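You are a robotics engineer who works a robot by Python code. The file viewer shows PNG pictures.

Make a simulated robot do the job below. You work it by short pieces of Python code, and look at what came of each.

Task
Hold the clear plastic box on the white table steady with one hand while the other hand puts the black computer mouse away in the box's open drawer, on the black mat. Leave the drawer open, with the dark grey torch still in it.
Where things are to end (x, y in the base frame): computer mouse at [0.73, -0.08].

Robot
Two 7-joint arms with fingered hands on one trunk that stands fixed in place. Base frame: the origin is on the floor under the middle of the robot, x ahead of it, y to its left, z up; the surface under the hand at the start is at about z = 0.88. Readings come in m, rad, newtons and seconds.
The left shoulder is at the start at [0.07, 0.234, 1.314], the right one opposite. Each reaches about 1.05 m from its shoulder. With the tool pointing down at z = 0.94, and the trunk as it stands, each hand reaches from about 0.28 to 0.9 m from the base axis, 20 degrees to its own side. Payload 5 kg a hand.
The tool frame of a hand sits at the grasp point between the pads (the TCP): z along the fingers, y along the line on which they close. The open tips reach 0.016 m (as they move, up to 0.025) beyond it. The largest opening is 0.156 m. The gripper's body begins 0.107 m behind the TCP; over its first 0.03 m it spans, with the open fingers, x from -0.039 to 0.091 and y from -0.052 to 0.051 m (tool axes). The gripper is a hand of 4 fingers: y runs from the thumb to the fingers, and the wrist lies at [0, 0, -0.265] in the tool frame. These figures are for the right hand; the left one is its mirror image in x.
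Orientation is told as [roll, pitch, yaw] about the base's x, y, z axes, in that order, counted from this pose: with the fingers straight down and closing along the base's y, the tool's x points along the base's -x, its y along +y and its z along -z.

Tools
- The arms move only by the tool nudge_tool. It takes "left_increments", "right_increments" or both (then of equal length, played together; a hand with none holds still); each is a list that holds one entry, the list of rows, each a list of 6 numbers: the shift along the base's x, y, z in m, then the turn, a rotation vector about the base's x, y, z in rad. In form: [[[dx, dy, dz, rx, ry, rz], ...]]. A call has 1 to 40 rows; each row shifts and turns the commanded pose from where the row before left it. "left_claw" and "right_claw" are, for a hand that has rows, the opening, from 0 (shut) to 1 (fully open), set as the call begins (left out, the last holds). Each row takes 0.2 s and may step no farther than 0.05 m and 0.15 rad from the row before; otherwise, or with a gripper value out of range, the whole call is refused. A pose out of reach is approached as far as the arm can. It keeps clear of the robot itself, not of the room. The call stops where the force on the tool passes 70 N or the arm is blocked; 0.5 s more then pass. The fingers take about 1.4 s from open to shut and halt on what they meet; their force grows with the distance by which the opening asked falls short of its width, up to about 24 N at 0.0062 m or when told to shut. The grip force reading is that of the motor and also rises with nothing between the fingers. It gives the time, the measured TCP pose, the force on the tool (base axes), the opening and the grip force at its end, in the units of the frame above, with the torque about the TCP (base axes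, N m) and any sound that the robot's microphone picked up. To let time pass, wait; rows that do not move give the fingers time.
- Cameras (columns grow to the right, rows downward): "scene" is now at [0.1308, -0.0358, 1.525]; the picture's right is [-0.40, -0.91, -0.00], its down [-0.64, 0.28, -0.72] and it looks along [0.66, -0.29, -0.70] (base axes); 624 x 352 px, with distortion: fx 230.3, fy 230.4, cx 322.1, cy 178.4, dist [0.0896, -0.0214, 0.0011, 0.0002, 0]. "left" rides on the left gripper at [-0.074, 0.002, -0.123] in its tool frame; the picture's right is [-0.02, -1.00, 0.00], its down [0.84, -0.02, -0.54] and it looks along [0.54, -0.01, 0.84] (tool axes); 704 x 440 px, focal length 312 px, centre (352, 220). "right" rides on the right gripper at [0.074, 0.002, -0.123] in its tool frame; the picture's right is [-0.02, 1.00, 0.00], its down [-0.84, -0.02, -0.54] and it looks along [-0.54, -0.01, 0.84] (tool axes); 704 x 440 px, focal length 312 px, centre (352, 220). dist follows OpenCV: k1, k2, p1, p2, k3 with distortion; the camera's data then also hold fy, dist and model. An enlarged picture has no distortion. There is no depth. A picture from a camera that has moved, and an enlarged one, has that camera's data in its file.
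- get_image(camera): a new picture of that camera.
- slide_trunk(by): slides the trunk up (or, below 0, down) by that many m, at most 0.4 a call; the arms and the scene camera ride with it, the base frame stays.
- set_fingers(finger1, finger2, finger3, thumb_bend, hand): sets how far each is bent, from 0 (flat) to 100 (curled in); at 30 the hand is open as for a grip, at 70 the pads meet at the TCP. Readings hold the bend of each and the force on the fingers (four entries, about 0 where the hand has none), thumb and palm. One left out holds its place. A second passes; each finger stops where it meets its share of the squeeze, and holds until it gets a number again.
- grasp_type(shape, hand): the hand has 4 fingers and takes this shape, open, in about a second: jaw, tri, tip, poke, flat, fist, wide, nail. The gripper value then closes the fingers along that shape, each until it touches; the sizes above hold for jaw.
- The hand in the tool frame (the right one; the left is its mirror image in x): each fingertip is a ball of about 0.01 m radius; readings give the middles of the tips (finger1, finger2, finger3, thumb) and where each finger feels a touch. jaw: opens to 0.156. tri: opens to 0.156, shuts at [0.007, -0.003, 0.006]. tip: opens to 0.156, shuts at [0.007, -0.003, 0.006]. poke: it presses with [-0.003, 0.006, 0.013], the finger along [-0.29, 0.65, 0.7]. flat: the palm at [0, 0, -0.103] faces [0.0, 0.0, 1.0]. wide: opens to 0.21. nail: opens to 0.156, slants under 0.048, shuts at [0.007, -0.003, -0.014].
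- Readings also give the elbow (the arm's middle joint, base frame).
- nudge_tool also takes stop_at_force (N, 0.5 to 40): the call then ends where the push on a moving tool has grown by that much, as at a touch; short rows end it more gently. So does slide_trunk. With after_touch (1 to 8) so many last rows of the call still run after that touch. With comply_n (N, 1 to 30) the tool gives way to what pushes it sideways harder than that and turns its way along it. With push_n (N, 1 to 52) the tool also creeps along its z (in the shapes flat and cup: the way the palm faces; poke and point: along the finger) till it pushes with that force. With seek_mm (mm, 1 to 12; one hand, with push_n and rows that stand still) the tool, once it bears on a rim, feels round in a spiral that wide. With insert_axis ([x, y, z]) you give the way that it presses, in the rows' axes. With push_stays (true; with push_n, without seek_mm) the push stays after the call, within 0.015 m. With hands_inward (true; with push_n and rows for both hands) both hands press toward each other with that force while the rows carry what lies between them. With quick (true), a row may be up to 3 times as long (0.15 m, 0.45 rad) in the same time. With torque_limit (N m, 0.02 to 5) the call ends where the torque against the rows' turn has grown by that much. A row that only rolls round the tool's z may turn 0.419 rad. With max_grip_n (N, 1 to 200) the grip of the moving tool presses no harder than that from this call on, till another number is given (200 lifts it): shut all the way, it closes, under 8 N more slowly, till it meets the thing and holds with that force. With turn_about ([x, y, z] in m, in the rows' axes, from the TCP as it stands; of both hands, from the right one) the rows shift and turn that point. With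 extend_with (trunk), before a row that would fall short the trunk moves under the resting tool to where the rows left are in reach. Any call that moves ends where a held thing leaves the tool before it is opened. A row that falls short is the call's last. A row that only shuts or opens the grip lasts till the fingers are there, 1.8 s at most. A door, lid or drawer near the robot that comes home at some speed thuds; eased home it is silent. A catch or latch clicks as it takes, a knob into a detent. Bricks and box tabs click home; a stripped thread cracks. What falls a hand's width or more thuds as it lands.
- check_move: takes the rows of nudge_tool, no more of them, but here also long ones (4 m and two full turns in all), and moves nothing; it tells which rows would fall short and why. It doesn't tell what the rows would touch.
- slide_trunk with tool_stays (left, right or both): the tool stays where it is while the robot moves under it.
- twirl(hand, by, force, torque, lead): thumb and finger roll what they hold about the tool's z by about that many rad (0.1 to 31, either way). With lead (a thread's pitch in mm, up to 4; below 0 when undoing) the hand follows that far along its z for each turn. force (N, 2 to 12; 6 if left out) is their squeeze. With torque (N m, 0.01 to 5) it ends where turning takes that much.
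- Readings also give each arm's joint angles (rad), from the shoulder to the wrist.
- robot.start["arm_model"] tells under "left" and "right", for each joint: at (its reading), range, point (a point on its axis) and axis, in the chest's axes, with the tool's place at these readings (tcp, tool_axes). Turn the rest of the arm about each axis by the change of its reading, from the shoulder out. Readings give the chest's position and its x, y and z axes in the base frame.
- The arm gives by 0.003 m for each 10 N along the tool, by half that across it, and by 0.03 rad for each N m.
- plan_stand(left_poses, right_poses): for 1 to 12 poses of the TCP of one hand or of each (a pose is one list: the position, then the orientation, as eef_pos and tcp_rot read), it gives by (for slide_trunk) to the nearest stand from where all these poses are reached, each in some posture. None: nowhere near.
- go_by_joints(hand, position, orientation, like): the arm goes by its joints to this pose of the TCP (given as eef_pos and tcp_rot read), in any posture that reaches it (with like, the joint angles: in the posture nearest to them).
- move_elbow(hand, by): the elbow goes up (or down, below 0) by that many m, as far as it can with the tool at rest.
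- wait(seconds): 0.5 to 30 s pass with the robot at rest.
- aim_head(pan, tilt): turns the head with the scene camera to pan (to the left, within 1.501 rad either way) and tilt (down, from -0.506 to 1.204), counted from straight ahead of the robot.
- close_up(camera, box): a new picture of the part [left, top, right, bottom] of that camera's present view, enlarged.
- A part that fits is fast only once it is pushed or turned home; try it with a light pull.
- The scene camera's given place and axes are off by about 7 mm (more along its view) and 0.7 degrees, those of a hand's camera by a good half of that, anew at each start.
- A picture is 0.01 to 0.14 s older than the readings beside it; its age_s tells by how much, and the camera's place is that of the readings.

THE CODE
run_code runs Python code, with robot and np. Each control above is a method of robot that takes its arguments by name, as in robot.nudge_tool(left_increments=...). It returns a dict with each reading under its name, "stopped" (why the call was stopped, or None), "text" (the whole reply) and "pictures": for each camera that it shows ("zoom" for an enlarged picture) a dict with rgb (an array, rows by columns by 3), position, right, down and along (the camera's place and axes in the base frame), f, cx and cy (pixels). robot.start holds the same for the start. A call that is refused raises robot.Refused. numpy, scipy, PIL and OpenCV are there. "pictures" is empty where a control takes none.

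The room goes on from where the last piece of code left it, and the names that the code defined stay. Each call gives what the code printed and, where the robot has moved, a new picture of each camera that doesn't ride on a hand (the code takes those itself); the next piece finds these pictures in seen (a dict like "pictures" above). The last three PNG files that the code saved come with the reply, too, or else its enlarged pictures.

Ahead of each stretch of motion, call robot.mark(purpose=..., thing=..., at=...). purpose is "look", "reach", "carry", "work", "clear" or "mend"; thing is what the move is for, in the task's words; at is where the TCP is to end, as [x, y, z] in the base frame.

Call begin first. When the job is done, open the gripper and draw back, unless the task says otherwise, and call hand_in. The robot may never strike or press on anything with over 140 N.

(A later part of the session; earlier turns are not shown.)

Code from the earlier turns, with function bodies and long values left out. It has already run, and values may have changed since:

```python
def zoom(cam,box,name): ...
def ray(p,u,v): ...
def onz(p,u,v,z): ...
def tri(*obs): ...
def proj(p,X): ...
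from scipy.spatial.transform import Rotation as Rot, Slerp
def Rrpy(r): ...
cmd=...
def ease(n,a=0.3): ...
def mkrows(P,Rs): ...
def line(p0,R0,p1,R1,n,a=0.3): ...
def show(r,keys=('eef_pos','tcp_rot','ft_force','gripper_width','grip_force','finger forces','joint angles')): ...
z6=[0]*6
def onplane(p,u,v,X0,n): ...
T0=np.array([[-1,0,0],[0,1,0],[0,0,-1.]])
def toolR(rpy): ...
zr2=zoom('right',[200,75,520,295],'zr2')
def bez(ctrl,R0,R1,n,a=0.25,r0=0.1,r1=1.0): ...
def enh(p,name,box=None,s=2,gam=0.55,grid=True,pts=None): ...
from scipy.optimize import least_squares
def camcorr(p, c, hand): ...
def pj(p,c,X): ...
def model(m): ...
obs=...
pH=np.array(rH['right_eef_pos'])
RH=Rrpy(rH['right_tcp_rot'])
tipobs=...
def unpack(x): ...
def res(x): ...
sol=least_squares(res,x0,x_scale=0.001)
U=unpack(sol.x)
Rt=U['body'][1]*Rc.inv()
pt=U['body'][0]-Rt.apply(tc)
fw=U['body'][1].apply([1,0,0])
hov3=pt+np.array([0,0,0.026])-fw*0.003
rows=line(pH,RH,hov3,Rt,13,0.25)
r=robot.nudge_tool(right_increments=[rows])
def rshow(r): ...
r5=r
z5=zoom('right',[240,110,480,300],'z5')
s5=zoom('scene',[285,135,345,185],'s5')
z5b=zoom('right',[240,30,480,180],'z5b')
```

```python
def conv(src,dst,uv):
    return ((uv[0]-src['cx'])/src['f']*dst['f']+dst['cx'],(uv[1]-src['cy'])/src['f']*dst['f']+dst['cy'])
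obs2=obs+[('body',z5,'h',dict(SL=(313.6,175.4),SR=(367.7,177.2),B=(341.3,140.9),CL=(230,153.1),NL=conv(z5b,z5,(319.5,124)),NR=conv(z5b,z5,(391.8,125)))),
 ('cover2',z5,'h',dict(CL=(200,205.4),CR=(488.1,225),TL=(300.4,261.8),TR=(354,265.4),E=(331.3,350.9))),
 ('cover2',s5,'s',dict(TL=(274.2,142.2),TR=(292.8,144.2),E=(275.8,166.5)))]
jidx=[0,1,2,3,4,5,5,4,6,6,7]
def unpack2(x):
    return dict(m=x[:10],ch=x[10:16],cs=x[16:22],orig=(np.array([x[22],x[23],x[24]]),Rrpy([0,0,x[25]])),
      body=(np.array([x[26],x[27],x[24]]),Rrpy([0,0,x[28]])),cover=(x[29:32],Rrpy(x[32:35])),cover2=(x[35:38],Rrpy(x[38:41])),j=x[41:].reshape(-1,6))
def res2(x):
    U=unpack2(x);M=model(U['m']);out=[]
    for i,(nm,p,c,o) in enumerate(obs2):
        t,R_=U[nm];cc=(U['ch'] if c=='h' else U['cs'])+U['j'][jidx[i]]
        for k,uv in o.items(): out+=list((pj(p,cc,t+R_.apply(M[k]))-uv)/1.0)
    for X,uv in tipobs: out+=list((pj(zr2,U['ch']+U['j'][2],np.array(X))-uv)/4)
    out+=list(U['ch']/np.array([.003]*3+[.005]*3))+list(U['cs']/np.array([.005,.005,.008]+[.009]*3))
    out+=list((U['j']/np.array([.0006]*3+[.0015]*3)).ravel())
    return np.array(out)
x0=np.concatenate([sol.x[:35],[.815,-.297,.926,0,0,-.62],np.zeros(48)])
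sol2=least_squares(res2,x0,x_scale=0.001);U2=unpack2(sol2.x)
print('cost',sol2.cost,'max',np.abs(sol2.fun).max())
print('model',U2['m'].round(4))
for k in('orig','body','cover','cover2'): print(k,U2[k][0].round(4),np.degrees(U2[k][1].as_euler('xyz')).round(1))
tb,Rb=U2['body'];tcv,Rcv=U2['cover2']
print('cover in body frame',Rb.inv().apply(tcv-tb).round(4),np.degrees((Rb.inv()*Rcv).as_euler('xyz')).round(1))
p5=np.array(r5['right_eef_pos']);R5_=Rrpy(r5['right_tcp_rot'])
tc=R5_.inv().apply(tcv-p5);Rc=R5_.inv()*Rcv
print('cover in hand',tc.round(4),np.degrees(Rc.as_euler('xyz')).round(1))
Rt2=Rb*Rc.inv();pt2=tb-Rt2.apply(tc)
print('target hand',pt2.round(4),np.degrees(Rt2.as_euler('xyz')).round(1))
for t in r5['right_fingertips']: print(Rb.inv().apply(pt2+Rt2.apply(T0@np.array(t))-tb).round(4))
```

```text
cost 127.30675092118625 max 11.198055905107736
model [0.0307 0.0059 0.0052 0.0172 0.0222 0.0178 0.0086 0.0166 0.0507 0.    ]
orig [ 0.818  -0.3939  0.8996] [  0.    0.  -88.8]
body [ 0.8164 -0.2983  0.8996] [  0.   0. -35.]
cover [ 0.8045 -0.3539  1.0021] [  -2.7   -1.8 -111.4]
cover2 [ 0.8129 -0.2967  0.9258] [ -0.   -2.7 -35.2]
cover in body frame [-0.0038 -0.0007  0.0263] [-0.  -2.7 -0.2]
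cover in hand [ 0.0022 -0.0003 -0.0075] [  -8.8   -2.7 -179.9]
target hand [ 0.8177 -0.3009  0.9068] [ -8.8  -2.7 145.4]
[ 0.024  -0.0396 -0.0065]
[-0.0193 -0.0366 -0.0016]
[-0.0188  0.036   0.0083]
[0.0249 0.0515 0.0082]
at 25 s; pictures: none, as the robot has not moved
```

```python
del obs2[8][3]['CL']
sol2=least_squares(res2,sol2.x,x_scale=0.001);U2=unpack2(sol2.x)
print('cost',sol2.cost,'max',np.abs(sol2.fun).max())
print('model',U2['m'].round(4))
for k in('orig','body','cover','cover2'): print(k,U2[k][0].round(4),np.degrees(U2[k][1].as_euler('xyz')).round(1))
tb,Rb=U2['body'];tcv,Rcv=U2['cover2']
print('cover in body frame',Rb.inv().apply(tcv-tb).round(4),np.degrees((Rb.inv()*Rcv).as_euler('xyz')).round(1))
tc=R5_.inv().apply(tcv-p5);Rc=R5_.inv()*Rcv
print('cover in hand',tc.round(4),np.degrees(Rc.as_euler('xyz')).round(1))
Rt2=Rb*Rc.inv();pt2=tb-Rt2.apply(tc)
print('target hand',pt2.round(4),np.degrees(Rt2.as_euler('xyz')).round(1))
for t in r5['right_fingertips']: print(Rb.inv().apply(pt2+Rt2.apply(T0@np.array(t))-tb).round(4))
print(np.sqrt(np.diag(np.linalg.inv(sol2.jac.T@sol2.jac)))[35:41].round(4))
print('cmd',hov3,'meas',p5)
```

```text
cost 21.959978862905764 max 1.775643621973245
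model [0.0309 0.0058 0.0052 0.0181 0.0223 0.0183 0.0083 0.0173 0.0503 0.0015]
orig [ 0.8184 -0.3947  0.8997] [  0.    0.  -89.1]
body [ 0.8176 -0.2979  0.8997] [  0.    0.  -36.3]
cover [ 0.805  -0.3543  1.0018] [  -2.6    0.  -111.6]
cover2 [ 0.813  -0.2961  0.926 ] [  0.3  -0.8 -35.4]
cover in body frame [-0.0048 -0.0012  0.0262] [ 0.3 -0.8  0.9]
cover in hand [ 0.0025 -0.0008 -0.0074] [ -8.5  -0.8 179.6]
target hand [ 0.8185 -0.301   0.9069] [ -8.6  -0.8 144.2]
[ 0.0247 -0.0401 -0.0056]
[-0.0188 -0.0372 -0.0022]
[-0.0189  0.0355  0.0074]
[0.0247 0.051  0.0087]
[0.0007 0.0008 0.0013 0.0092 0.0139 0.0074]
cmd [ 0.81426593 -0.29876292  0.93207902] meas [ 0.8139 -0.2991  0.9332]
at 25 s; pictures: none, as the robot has not moved
```

```python
fw=Rb.apply([1,0,0]);up=np.array([0,0,1.])
off=hov3-p5   # commanded minus measured
off[:2]*=0.5
W=[hov3,pt2+off-fw*0.0035+up*0.020,pt2+off-fw*0.003+up*0.012,pt2+off-fw*0.0025+up*0.006,pt2+off-fw*0.001+up*0.003,pt2+off+fw*0.0005+up*0.002,pt2+off+fw*0.0007+up*0.0,pt2+off+fw*0.0007-up*0.0015,pt2+off+fw*0.0007-up*0.003]
Rs=[Rt,Slerp([0,1],Rot.concatenate([Rt,Rt2]))(0.5)]+[Rt2]*7
rows=mkrows(W,Rs)
r=robot.nudge_tool(right_increments=[rows],stop_at_force=3)
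rshow(r);print(r['text'].split('\n')[-1])
z6_=zoom('right',[200,75,520,295],'z6');s6=zoom('scene',[285,135,345,185],'s6')
enh(z6_,'e1',[120,0,580,440],2.2)
enh(s6,'e2',[150,40,470,350],3)
```

```text
{'stopped': "stopped in row 8 (right hand): the force on the tool changed by as much as was asked; the commanded pose now lies on the row's line, as far along as the tool got", 'time': 27.9, 'left_eef_pos': [0.5596, 0.0613, 0.9829], 'left_ft_force': [0.5, 0.4, 8.6], 'left_still pressing with': 8, 'right_eef_pos': [0.8188, -0.3007, 0.9058], 'right_tcp_rot': [-0.152, -0.01, 2.519], 'right_ft_force': [-0.3, 0.1, 0.3], 'right_moment': [0.07, -0.01, 0.0], 'right_gripper_width': 0.0837, 'right_grip_force': 4.0, 'right_shape': 'fingers', 'right_bend': [51.0, 58.0, 58.0, 48.0], 'right_finger forces': [0.1, 3.1, 4.6, 0.0, 0.1, 0.0], 'right_fingertips': [[0.0217, 0.0478, 0.0071], [-0.0218, 0.0335, 0.0055], [-0.0217, -0.034, 0.0052], [0.0226, -0.0524, 0.0061]], 'right_touch': [None, [-0.0244, 0.0281, 0.0065], [-0.0227, -0.0337, 0.0153], None], 'right_joint angles': [1.213, 0.489, -1.068, 0.546, -1.88, 1.388, -0.965], "right joints allow a turn about the tool's z of": [4.014, -1.92]}
stopped in row 8 (right hand): the force on the tool changed by as much as was asked; the commanded pose now lies on the row's line, as far along as the tool got
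at 28 s; pictures: scene, s6.png, e1.png, e2.png
```

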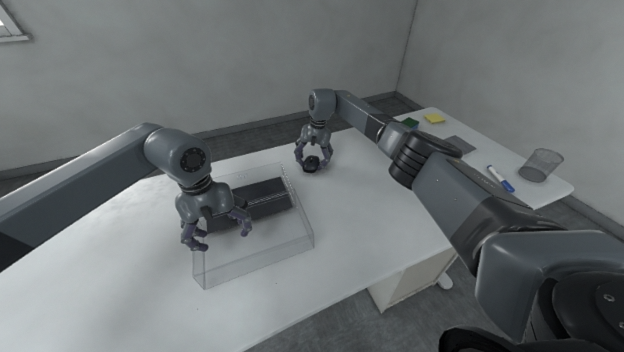

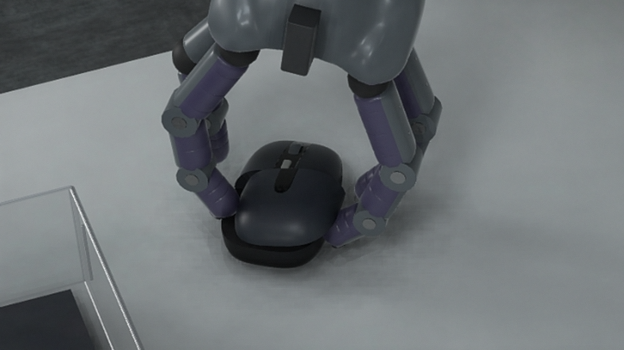

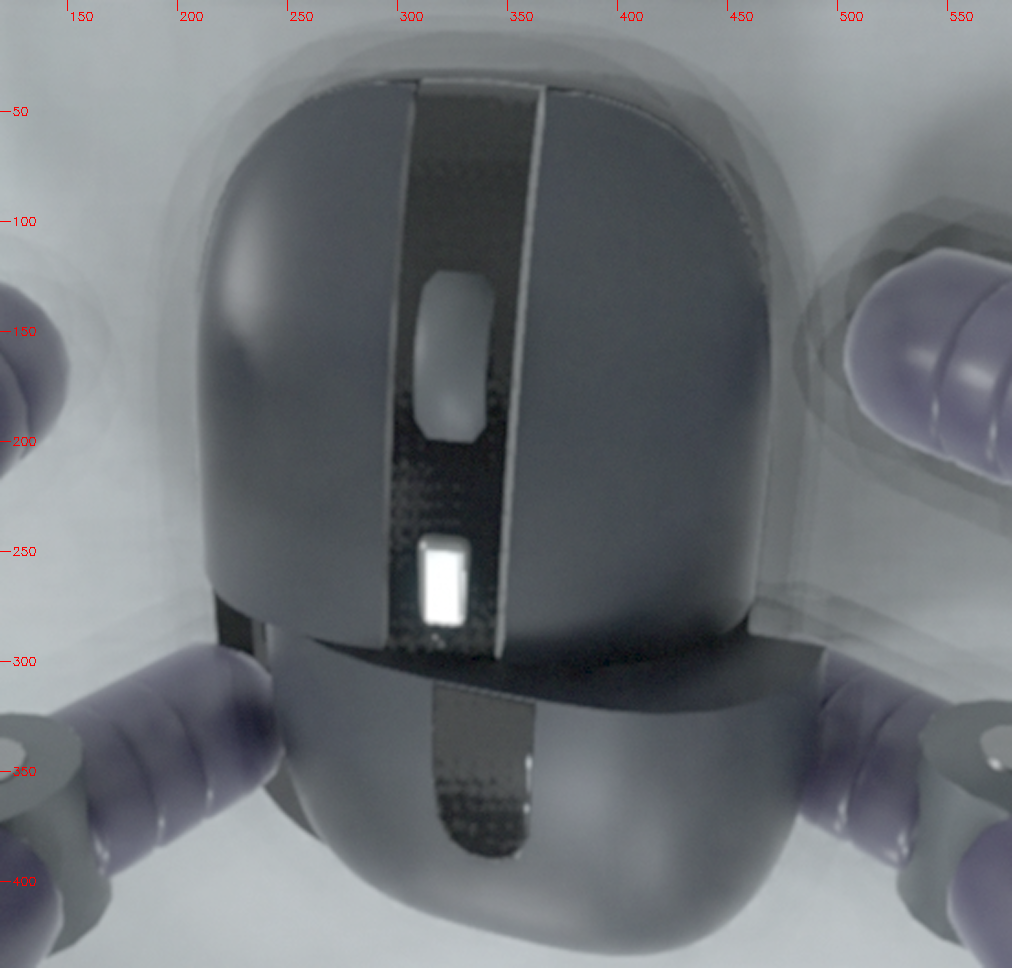

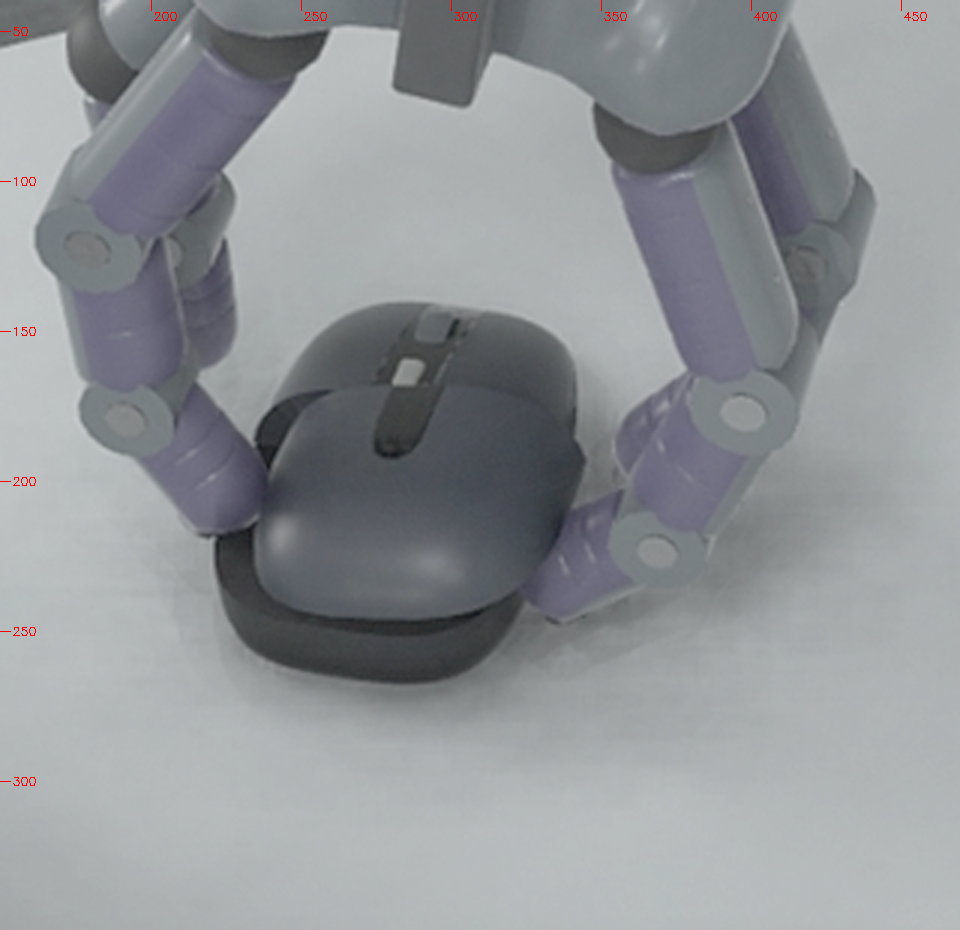

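```python
r=robot.nudge_tool(right_increments=[[[0,0,0.0012,0,0,0],z6,z6]],right_claw=0.56)
rshow(r);r7=r
z7=zoom('right',[200,75,520,315],'z7');s7=zoom('scene',[285,135,345,185],'s7')
enh(z7,'e1',[120,0,580,440],2.2)
enh(s7,'e2',[150,40,470,350],3)
```

```text
{'stopped': None, 'time': 28.9, 'left_eef_pos': [0.5596, 0.0609, 0.9828], 'left_ft_force': [-0.5, 0.4, 7.9], 'left_still pressing with': 8, 'right_eef_pos': [0.8191, -0.3023, 0.9072], 'right_tcp_rot': [-0.15, -0.01, 2.519], 'right_ft_force': [-0.5, -0.4, -0.1], 'right_mean force': [0.13, -0.18, 0.04], 'right_moment': [0.0, -0.01, 0.01], 'right_gripper_width': 0.0868, 'right_grip_force': 0.1, 'right_shape': 'jaw', 'right_bend': [48.0, 49.0, 48.0, 48.0], 'right_finger forces': [0.0, 0.0, 0.0, 0.0, 0.1, 0.0], 'right_fingertips': [[0.0217, 0.0528, 0.0072], [-0.0224, 0.0515, 0.0057], [-0.0221, -0.0519, 0.006], [0.0218, -0.0549, 0.0059]], 'right_joint angles': [1.215, 0.49, -1.068, 0.548, -1.881, 1.389, -0.963], "right joints allow a turn about the tool's z of": [4.014, -1.92]}
at 29 s; pictures: scene, s7.png, e1.png, e2.png
```

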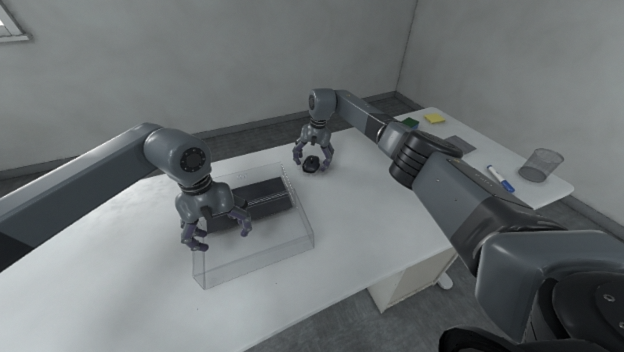

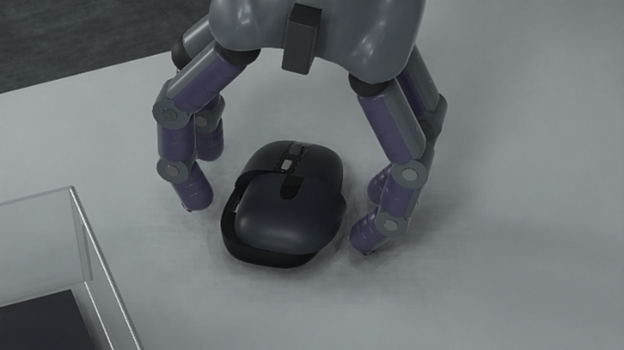

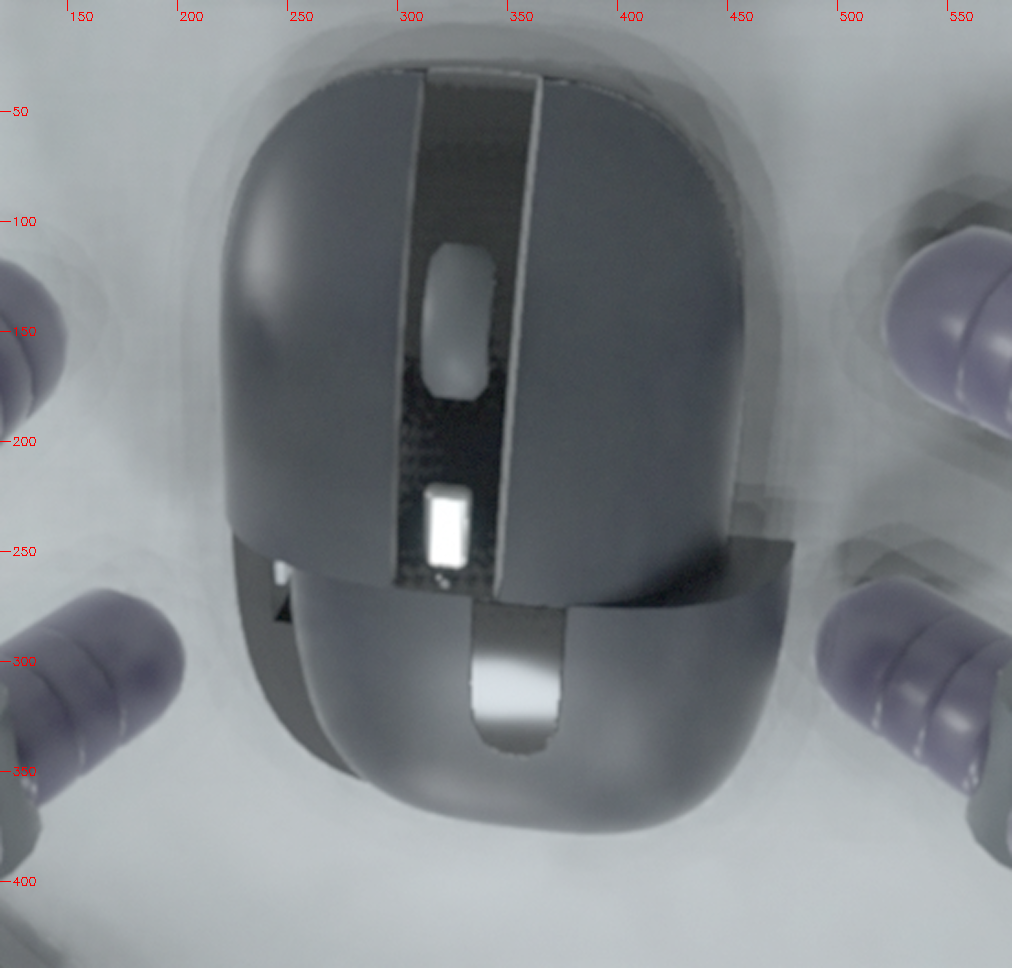

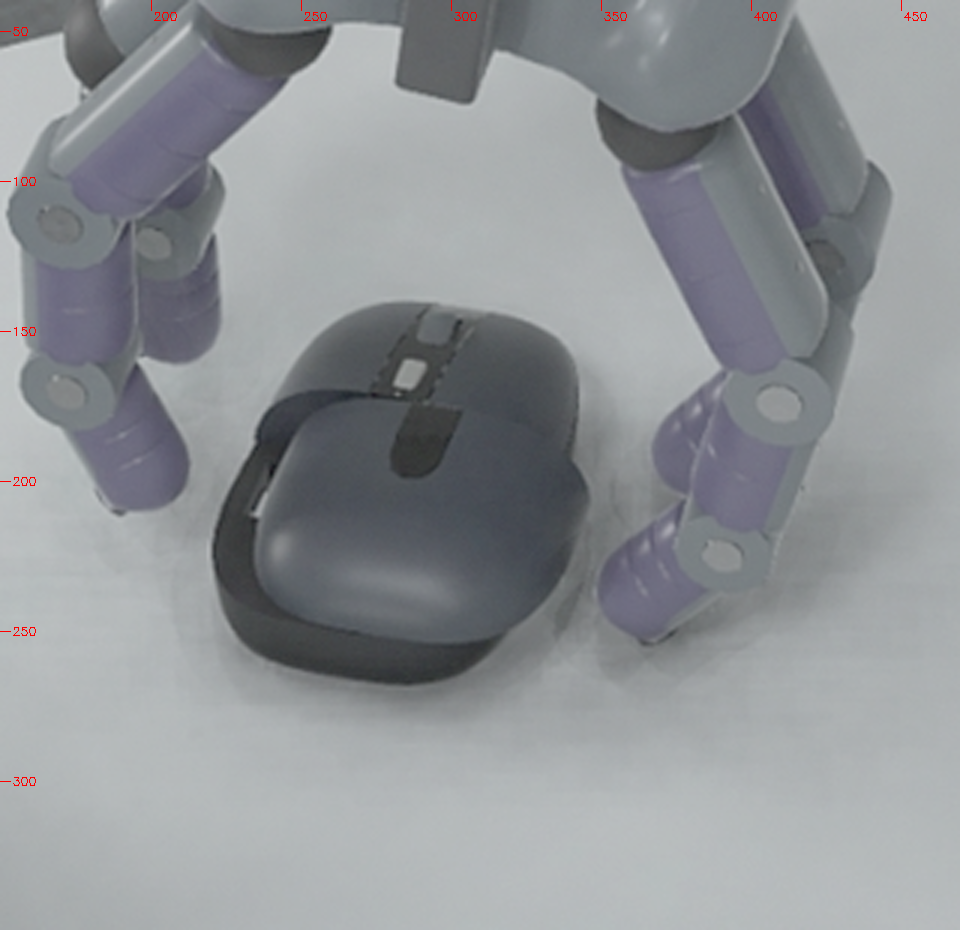

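```python
Mm=model(U2['m']);zdeck=U2['body'][0][2]
def fit_planar(p,o,x0,c=None,free_z=False):
    c=U2['ch'] if c is None else c
    def f(x):
        R_=Rrpy([0,0,x[2]]);t=np.array([x[0],x[1],zdeck+(x[3] if free_z else 0)])
        return np.concatenate([pj(p,c,t+R_.apply(Mm[k]))-uv for k,uv in o.items()]+[[x[3]*1]])
    s=least_squares(f,list(x0)+[0],x_scale=.001)
    return np.array([s.x[0],s.x[1],zdeck+s.x[3]]),s.x[2],np.abs(s.fun).max()
for fz in (True,False):
    b7=fit_planar(z7,dict(NL=(312.7,32.2),NR=(365.4,34.5),SL=(298.6,265.9),SR=(346.3,270.9),B=(323.1,238.6)),[.818,-.297,-.63],free_z=fz)
    c7=fit_planar(z7,dict(TL=(334.5,271.3),TR=(377.2,275),E=(354,342.7),CR=(481.3,245.4)),[.812,-.303,-.63],free_z=fz)
    print(b7[0].round(4),np.degrees(b7[1]),b7[2]);print(c7[0].round(4),np.degrees(c7[1]),c7[2])
    Rb=Rrpy([0,0,b7[1]]);print('cover in body',Rb.inv().apply(c7[0]-b7[0]).round(4))
p7=np.array(r7['right_eef_pos']);R7=Rrpy(r7['right_tcp_rot'])
for t in r7['right_fingertips']: print(Rb.inv().apply(p7+R7.apply(T0@np.array(t))-b7[0]).round(4))
```

```text
[ 0.8206 -0.2975  0.8986] -38.88154124882255 1.0753489324590362
[ 0.8147 -0.3031  0.8969] -37.77025241649624 0.4448659917345026
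cover in body [-0.0011 -0.008  -0.0017]
[ 0.8209 -0.298   0.8997] -38.8882859884984 1.675677315974724
[ 0.8162 -0.3044  0.8997] -38.04057652604949 2.3109576458049332
cover in body [ 0.0004 -0.008   0.    ]
[ 0.0257 -0.0543 -0.0078]
[-0.0183 -0.0558 -0.0057]
[-0.0236  0.0464  0.0095]
[0.02   0.0518 0.0096]
at 29 s; pictures: none, as the robot has not moved
```

```python
tb=b7[0].copy();fw=Rb.apply([1,0,0]);lf=Rb.apply([0,1,0])
pq=np.array([*(tb+fw*0.001)[:2],0.9042]);Rq=Rrpy([np.radians(2.8),0,b7[1]+np.pi])
p_start=np.array([0.819,-0.3015,0.9071])
rows=line(p_start,R7,pq,Rq,4,0.4)
print(robot.check_move(right_increments=[rows])['text'])
r=robot.nudge_tool(right_increments=[rows],max_grip_n=3)
cmd['right']=[pq.copy(),Rq]
rshow(r)
p_=np.array(r['right_eef_pos']);R_=Rrpy(r['right_tcp_rot'])
for t in r['right_fingertips']: X=p_+R_.apply(T0@np.array(t));print(Rb.inv().apply(X-tb).round(4),X[2].round(4))
s8=zoom('scene',[285,135,345,185],'s8');enh(s8,'e2',[150,40,470,350],3)
```

```text
every row is in reach
right fingertips at the last pose, as now bent (base frame): [[0.806, -0.354, 0.899], [0.773, -0.325, 0.9], [0.838, -0.245, 0.895], [0.874, -0.27, 0.895]]
{'stopped': None, 'time': 30.4, 'left_eef_pos': [0.5596, 0.061, 0.9829], 'left_ft_force': [-0.3, 0.6, 9.1], 'left_still pressing with': 8, 'right_eef_pos': [0.8217, -0.2983, 0.9024], 'right_tcp_rot': [0.05, -0.001, 2.464], 'right_ft_force': [-0.1, -0.1, -0.6], 'right_moment': [0.01, 0.01, -0.01], 'right_gripper_width': 0.0868, 'right_grip_force': 0.0, 'right_shape': 'jaw', 'right_bend': [48.0, 48.0, 48.0, 48.0], 'right_finger forces': [0.0, 0.0, 0.0, 0.0, 0.1, 0.0], 'right_fingertips': [[0.0217, 0.0528, 0.0072], [-0.0221, 0.0528, 0.0063], [-0.0215, -0.0529, 0.0064], [0.0224, -0.0541, 0.0064]], 'right_joint angles': [1.36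, 0.209, -1.152, 0.101, -2.004, 1.429, -1.005], "right joints allow a turn about the tool's z of": [4.014, -1.92]}
[ 0.0226 -0.0528 -0.0019] 0.8978
[-0.0212 -0.0528 -0.001 ] 0.8988
[-0.0207  0.0527 -0.0064] 0.8934
[ 0.0232  0.054  -0.0065] 0.8933
at 30 s; pictures: scene, s8.png, e2.png
```

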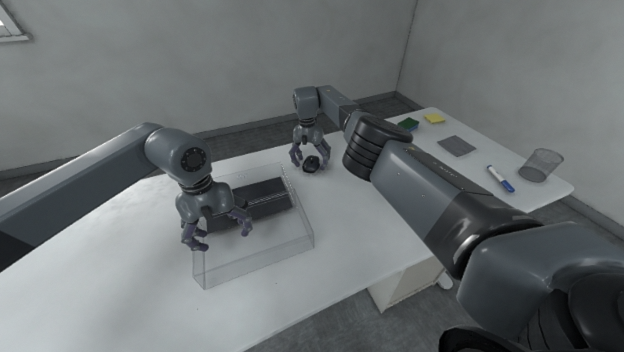

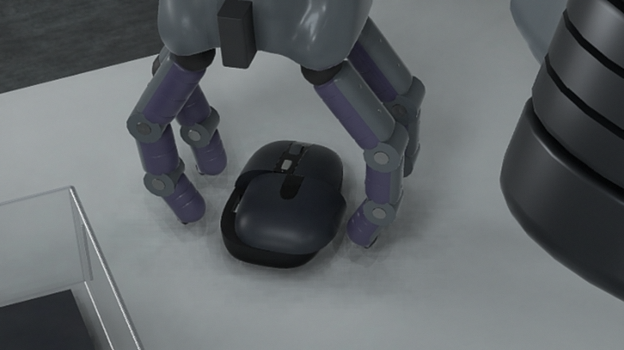

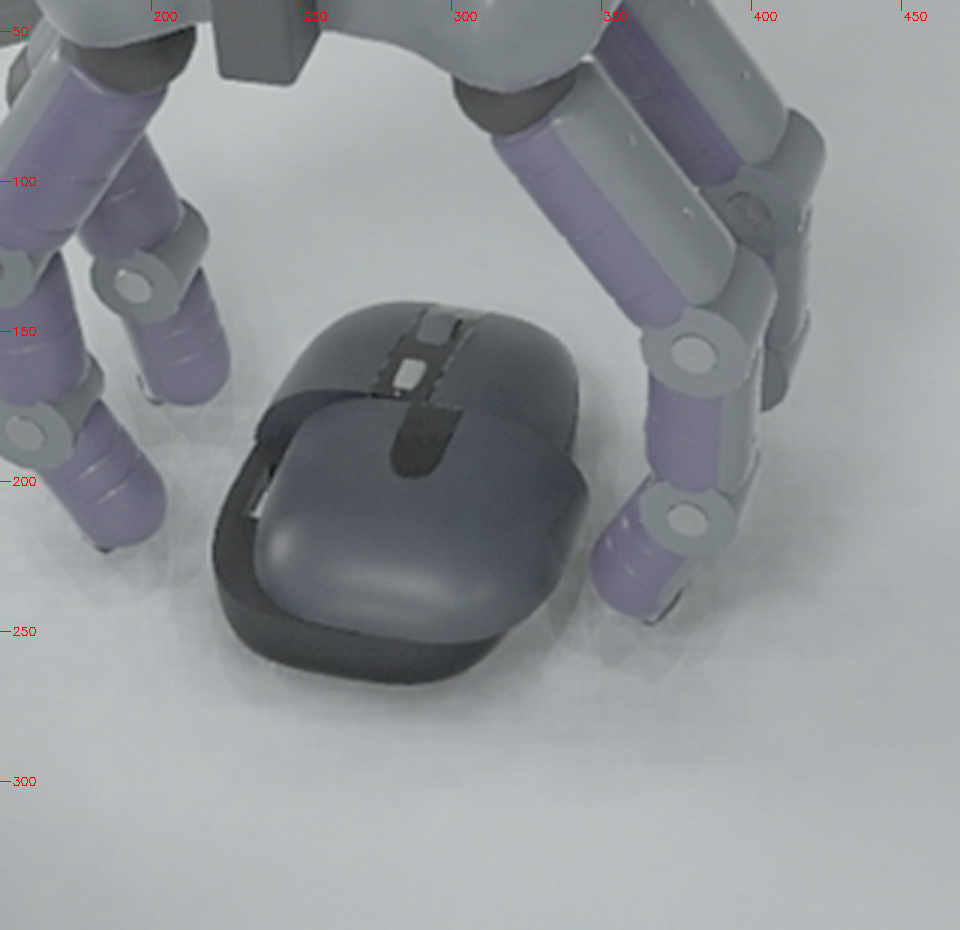

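```python
r=robot.nudge_tool(right_increments=[[[0,0,0.002,0,0,0]]])
cmd['right'][0]=cmd['right'][0]+[0,0,0.002]
print(r['right_eef_pos'])
r=robot.set_fingers(finger2=59,finger3=59,hand='right')
rshow(r);print(r['text'].split('\n')[-2:])
z9=zoom('right',[200,75,520,315],'z9');s9=zoom('scene',[285,135,345,185],'s9')
enh(z9,'e1',[120,0,580,440],2.2)
enh(s9,'e2',[150,40,470,350],3)
```

```text
[0.8214, -0.2997, 0.9057]
{'stopped': None, 'time': 32.6, 'left_eef_pos': [0.5593, 0.06, 0.9831], 'left_ft_force': [1.2, -0.6, 6.5], 'left_still pressing with': 8, 'right_eef_pos': [0.8211, -0.2994, 0.9055], 'right_tcp_rot': [0.052, -0.001, 2.464], 'right_ft_force': [-0.8, -0.5, -0.2], 'right_mean force': [0.06, 0.05, 0.12], 'right_moment': [-0.02, 0.0, 0.03], 'right_gripper_width': 0.0913, 'right_grip_force': 0.2, 'right_shape': 'fingers', 'right_bend': [48.0, 52.0, 53.0, 48.0], 'right_finger forces': [0.0, 0.1, 0.1, 0.0, 0.0, 0.1], 'right_fingertips': [[0.0217, 0.0528, 0.0072], [-0.0217, 0.0448, 0.0054], [-0.0219, -0.0434, 0.007], [0.0224, -0.0541, 0.0064]], 'right_joint angles': [1.36, 0.216, -1.154, 0.115, -2.002, 1.435, -1.0]}
['chest axes: [[1.0, 0.0, 0.0004], [0.0, 1.0, 0.0001], [-0.0004, -0.0001, 1.0]]', 'head pan, tilt: [-0.415, 0.768]']
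at 33 s; pictures: scene, s9.png, e1.png, e2.png
```

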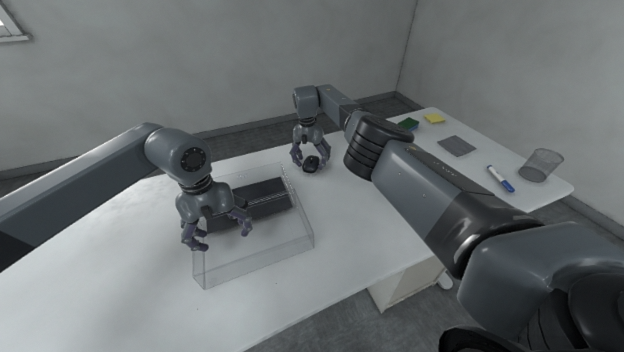

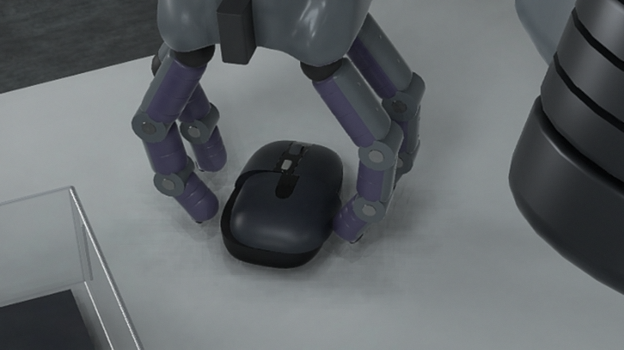

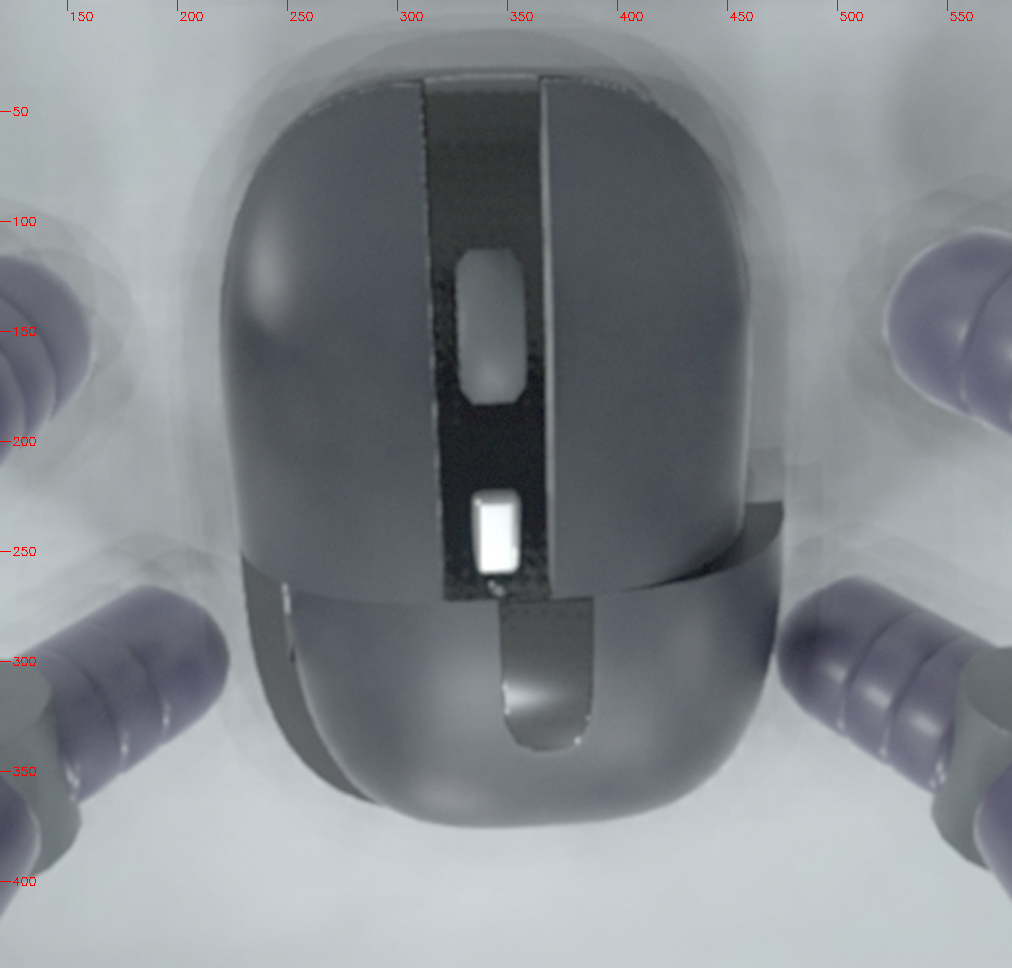

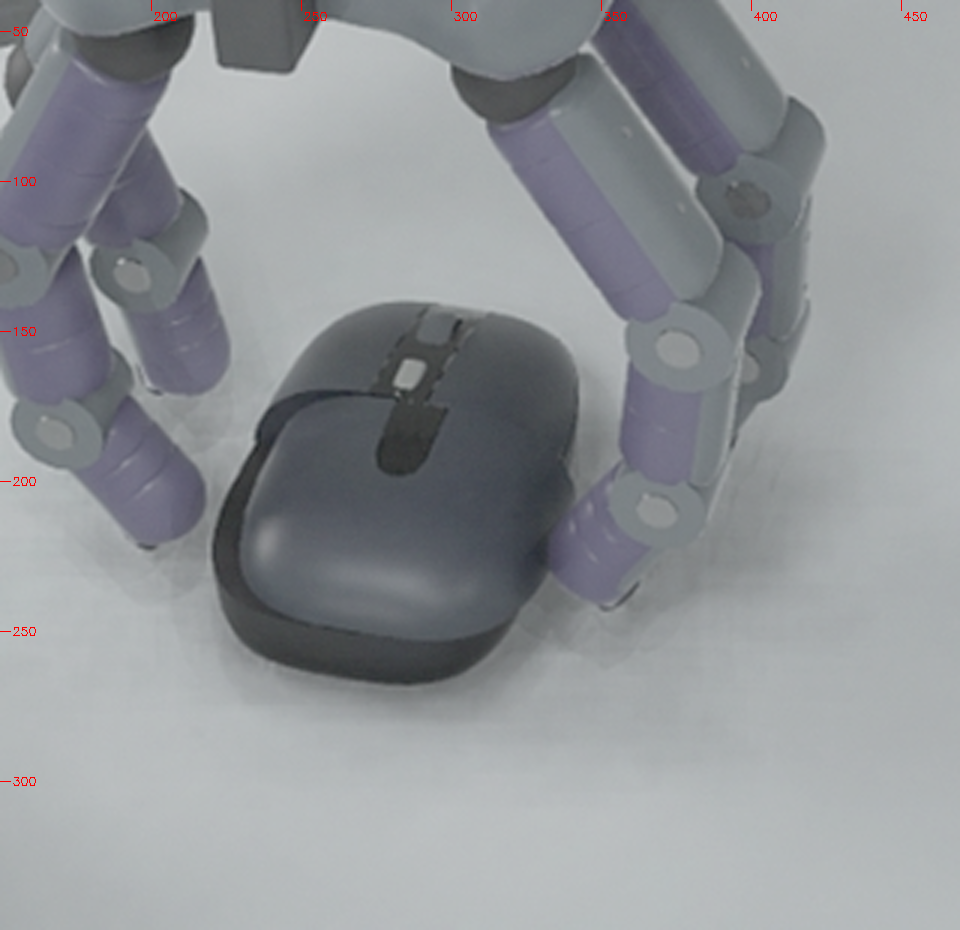

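```python
r=robot.wait(seconds=1.0)
rshow(r);print(r['text'].split('\n')[-2:])
z9=zoom('right',[200,75,520,315],'z9');s9=zoom('scene',[285,135,345,185],'s9')
enh(z9,'e1',[120,0,580,440],2.2)
enh(s9,'e2',[150,40,470,350],3)
```

```text
{'stopped': None, 'time': 33.6, 'left_eef_pos': [0.5593, 0.0603, 0.9833], 'left_ft_force': [-0.9, -0.6, 8.5], 'left_still pressing with': 8, 'right_eef_pos': [0.8211, -0.2994, 0.9057], 'right_tcp_rot': [0.05, -0.001, 2.464], 'right_ft_force': [-0.6, -0.7, -0.7], 'right_mean force': [0.04, -0.07, -0.25], 'right_moment': [-0.02, -0.02, -0.01], 'right_gripper_width': 0.0913, 'right_grip_force': 1.1, 'right_shape': 'fingers', 'right_bend': [48.0, 54.0, 56.0, 48.0], 'right_finger forces': [0.0, 0.9, 1.1, 0.0, 0.1, 0.0], 'right_fingertips': [[0.0217, 0.0528, 0.0072], [-0.0215, 0.0413, 0.0059], [-0.0212, -0.0372, 0.0059], [0.0224, -0.0541, 0.0064]], 'right_touch': [None, [-0.0209, 0.0327, 0.0081], [-0.0219, -0.0287, 0.0075], None], 'right_joint angles': [1.36, 0.216, -1.154, 0.117, -2.002, 1.435, -0.998]}
['chest axes: [[1.0, 0.0, 0.0005], [0.0, 1.0, 0.0001], [-0.0005, -0.0001, 1.0]]', 'head pan, tilt: [-0.415, 0.768]']
at 34 s; pictures: scene, s9.png, e1.png, e2.png
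```

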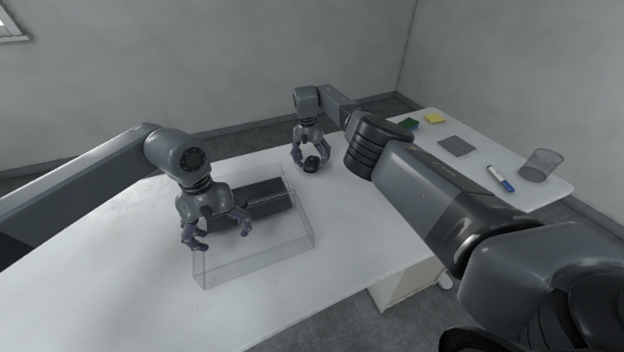

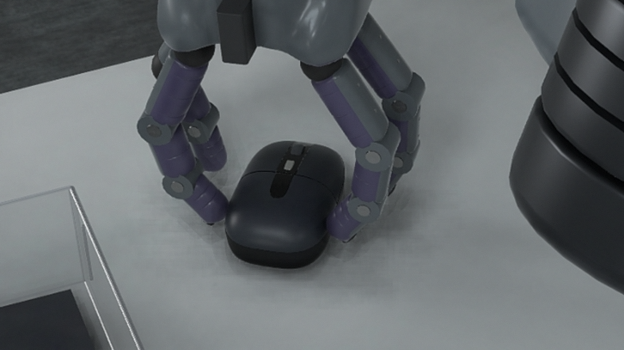

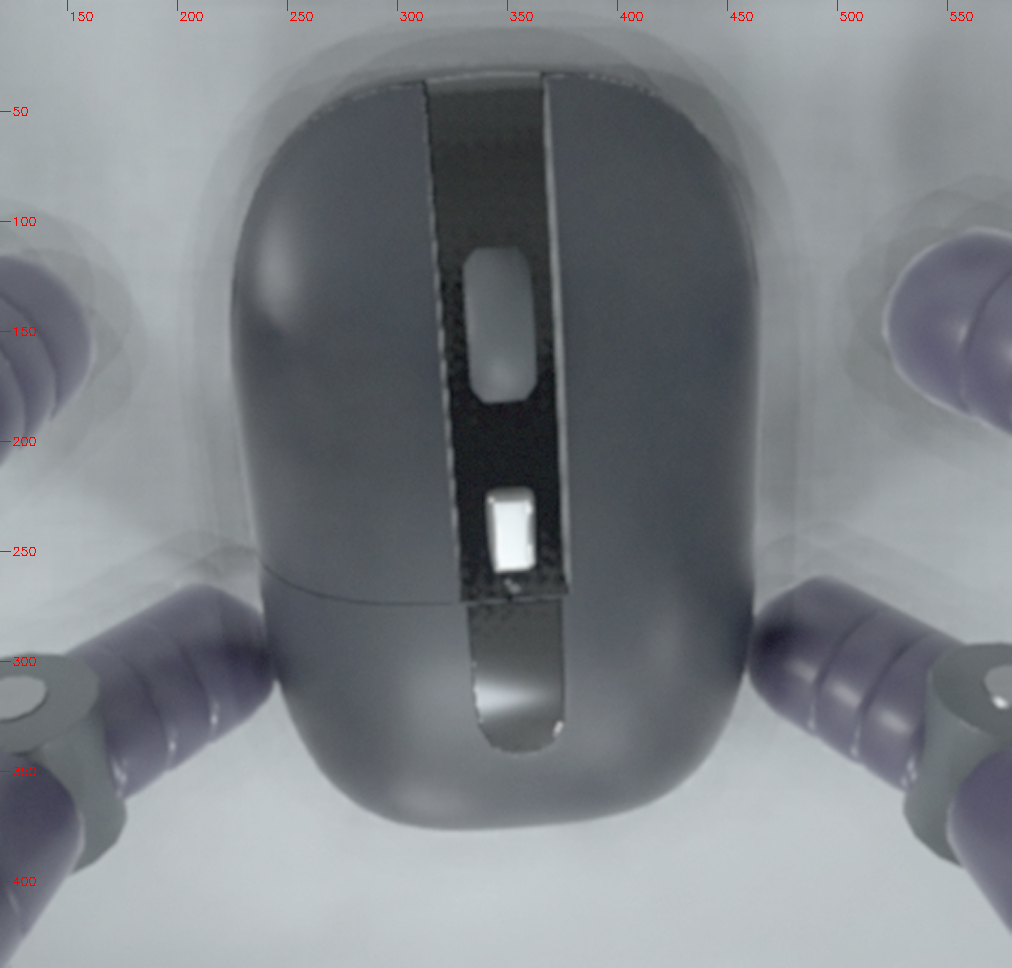

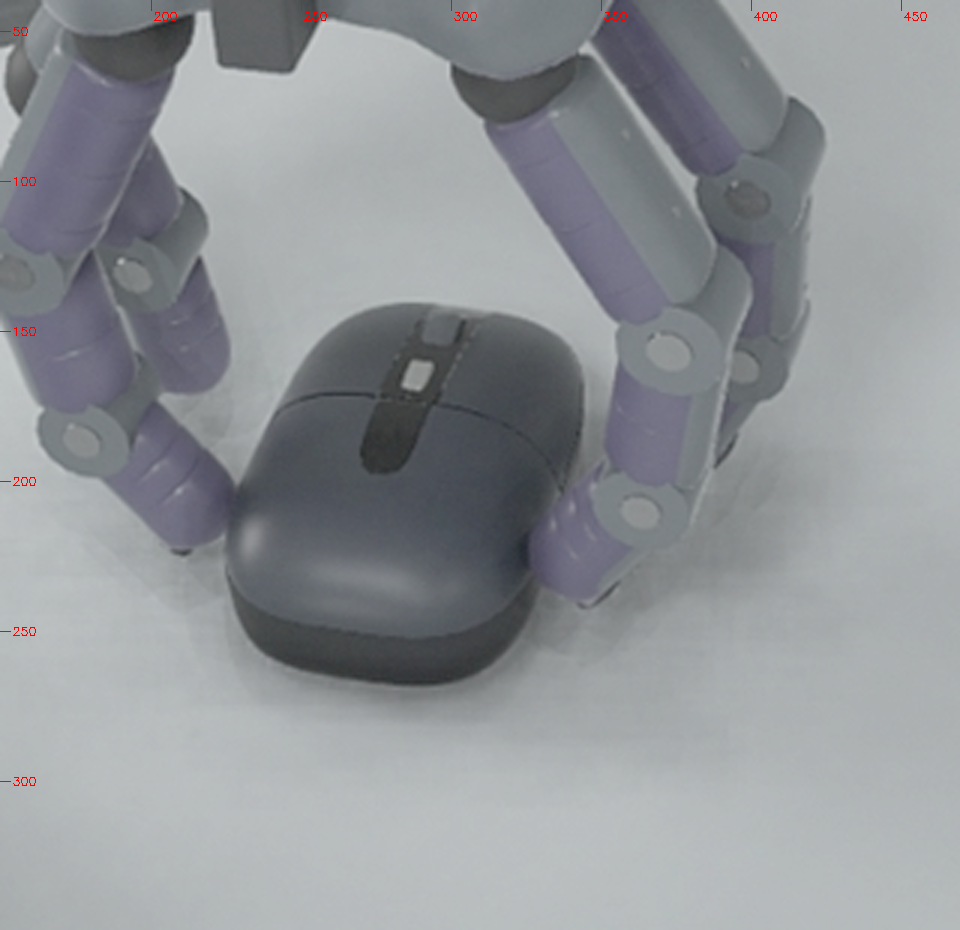

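```python
b9=fit_planar(z9,dict(NL=(312.7,36.8),NR=(366.8,32.2),SL=(329,272.7),SR=(377.7,269.5),B=(351.8,240.4)),[.818,-.297,-.63],free_z=True)
c9=fit_planar(z9,dict(TL=(331.8,274),TR=(375,271.3),E=(357.2,341.3)),[.818,-.297,-.63])
print(b9,np.degrees(b9[1]),c9,np.degrees(c9[1]))
tb=b9[0].copy();Rb=Rrpy([0,0,b9[1]]);fw=Rb.apply([1,0,0]);lf=Rb.apply([0,1,0])
ph=np.array([*(tb-fw*0.043)[:2],0.943]);Rh=Rrpy([0,0,b9[1]+np.pi])
p0_=cmd['right'][0]
rows,P=bez([p0_,p0_+[0,0,0.03],ph+fw*0.02,ph],Rq,Rh,6,0.4,0.1,1.0)
print(robot.check_move(right_increments=[[z6]+rows])['text'])
r=robot.nudge_tool(right_increments=[[z6,z6]+rows],right_claw=0.55,max_grip_n=12)
cmd['right']=[ph.copy(),Rh]
rshow(r)
z10=zoom('right',[200,0,520,260],'z10');s10=zoom('scene',[275,135,345,185],'s10')
```

```text
(array([ 0.82006672, -0.30028107,  0.90102637]), np.float64(-0.6503036351541303), np.float64(0.6582159649348398)) -37.25965369634698 (array([ 0.81940185, -0.29983962,  0.89974365]), np.float64(-0.6423188515544016), np.float64(0.9924254330668418)) -36.80215929575725
every row is in reach
right fingertips at the last pose, as now bent (base frame): [[0.772, -0.33, 0.935], [0.744, -0.293, 0.936], [0.791, -0.231, 0.936], [0.837, -0.245, 0.936]]
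{'stopped': None, 'time': 36.3, 'left_eef_pos': [0.5593, 0.0603, 0.983], 'left_ft_force': [0.6, -0.9, 8.3], 'left_still pressing with': 8, 'right_eef_pos': [0.7861, -0.2735, 0.943], 'right_tcp_rot': [0.002, -0.001, 2.491], 'right_ft_force': [1.0, 0.7, -0.8], 'right_moment': [0.02, 0.01, -0.03], 'right_gripper_width': 0.0858, 'right_grip_force': 0.1, 'right_shape': 'jaw', 'right_bend': [48.0, 48.0, 48.0, 48.0], 'right_finger forces': [0.1, 0.1, 0.0, 0.0, 0.1, 0.0], 'right_fingertips': [[0.0217, 0.0528, 0.0072], [-0.0219, 0.0526, 0.0066], [-0.0229, -0.0518, 0.0064], [0.022, -0.0525, 0.006]], 'right_joint angles': [1.264, 0.525, -1.159, 0.749, -1.936, 1.55, -0.745], "right joints allow a turn about the tool's z of": [3.84, -2.269]}
at 36 s; pictures: scene, z10.png, s10.png
```

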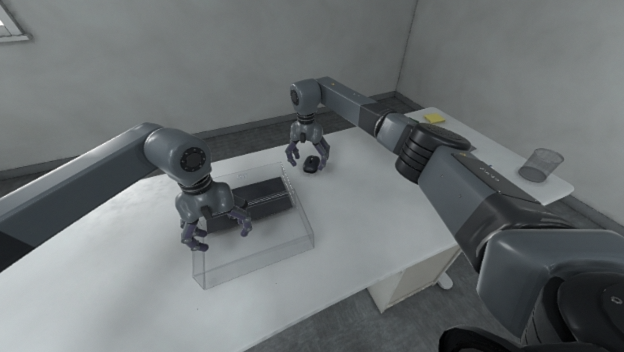

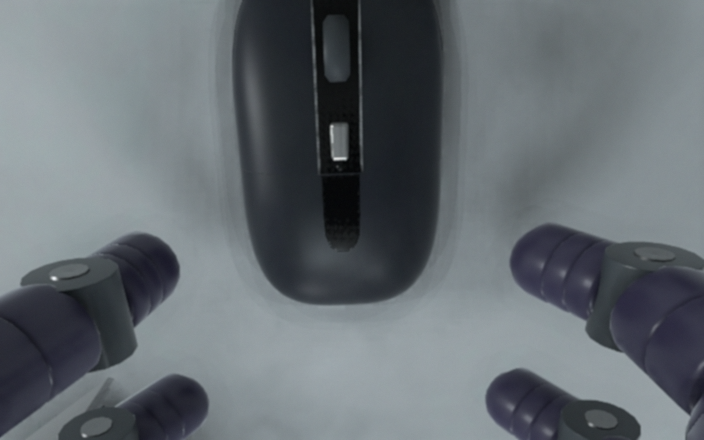

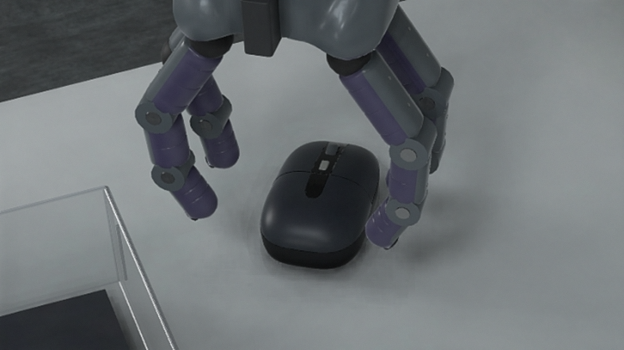

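```python
r=robot.nudge_tool(right_increments=[[z6]],right_claw=0.025)
print(r['right_fingertips'],r['right_finger forces'],r['stopped'])
r=robot.nudge_tool(right_increments=[[[0,0,-0.003,0,0,0],[0,0,-0.002,0,0,0],z6,z6,z6,z6]],push_n=12)
print(r['text'])
z11=zoom('right',[200,0,520,260],'z11');s11=zoom('scene',[275,135,345,185],'s11')
```

```text
[[0.0216, 0.0105, 0.0064], [-0.0223, 0.0124, 0.0067], [-0.0225, -0.0117, 0.0069], [0.022, -0.011, 0.0073]] [0.0, 0.0, 0.0, 0.0, 0.0, 0.0] None
time: 41.1
left_eef_pos: [0.5588, 0.0606, 0.9831]
left_tcp_rot: [-0.002, -0.001, 0.0]
left_ft_force: [1.5, 0.0, 6.5]
left_mean force: [1.24, -0.88, 6.52]
left_still pressing with: 8
left_moment: [-0.04, 0.03, 0.03]
left_gripper_width: 0.0786
left_grip_force: 0.0
left_shape: jaw
left_bend: [50.0, 50.0, 50.0, 50.0]
left_finger forces: [1.7, 1.3, 3.7, 0.0, 0.0, 0.1]
left_fingertips: [[-0.0219, 0.0494, 0.0062], [0.0219, 0.0485, 0.0058], [0.0222, -0.0485, 0.0058], [-0.022, -0.049, 0.0065]]
left_touch: [[-0.0217, 0.05, 0.017], [0.0226, 0.0496, 0.0165], [0.0218, -0.0498, 0.0171], -]
left_joint angles: [1.218, 0.674, -1.295, 1.689, -1.836, 1.649, -0.604]
left_elbow: [0.35, 0.4275, 1.2184]
right_eef_pos: [0.7872, -0.2733, 0.9304]
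right_tcp_rot: [-0.001, 0.011, 2.487]
right_ft_force: [-1.7, -1.2, 12.3]
right_mean force: [-1.04, -0.7, 11.16]
right_moment: [-0.27, -0.24, -0.06]
right_gripper_width: 0.0051
right_grip_force: 0.1
right_shape: jaw
right_bend: [69.0, 69.0, 69.0, 69.0]
right_finger forces: [8.9, 0.1, 0.0, 0.0, 3.4, 0.1]
right_fingertips: [[0.0216, 0.0105, 0.0064], [-0.0223, 0.0124, 0.0067], [-0.0225, -0.0117, 0.0069], [0.0227, -0.0104, 0.0062]]
right_touch: [[0.0281, 0.0091, 0.0169], -, -, [0.0277, -0.0132, 0.0164]]
right_joint angles: [1.246, 0.527, -1.162, 0.756, -1.943, 1.518, -0.738]
right_elbow: [0.3751, -0.3831, 1.2274]
right joints allow a turn about the tool's z of: [3.84, -2.269]
trunk travel left (down, up): [-0.7, 0.24]
chest position: [-0.0022, 0.0021, 1.3141]
chest axes: [[1.0, -0.0001, 0.0017], [0.0001, 1.0, -0.0002], [-0.0017, 0.0002, 1.0]]
head pan, tilt: [-0.415, 0.768]
heard: snap
at 41 s; pictures: scene, z11.png, s11.png
```

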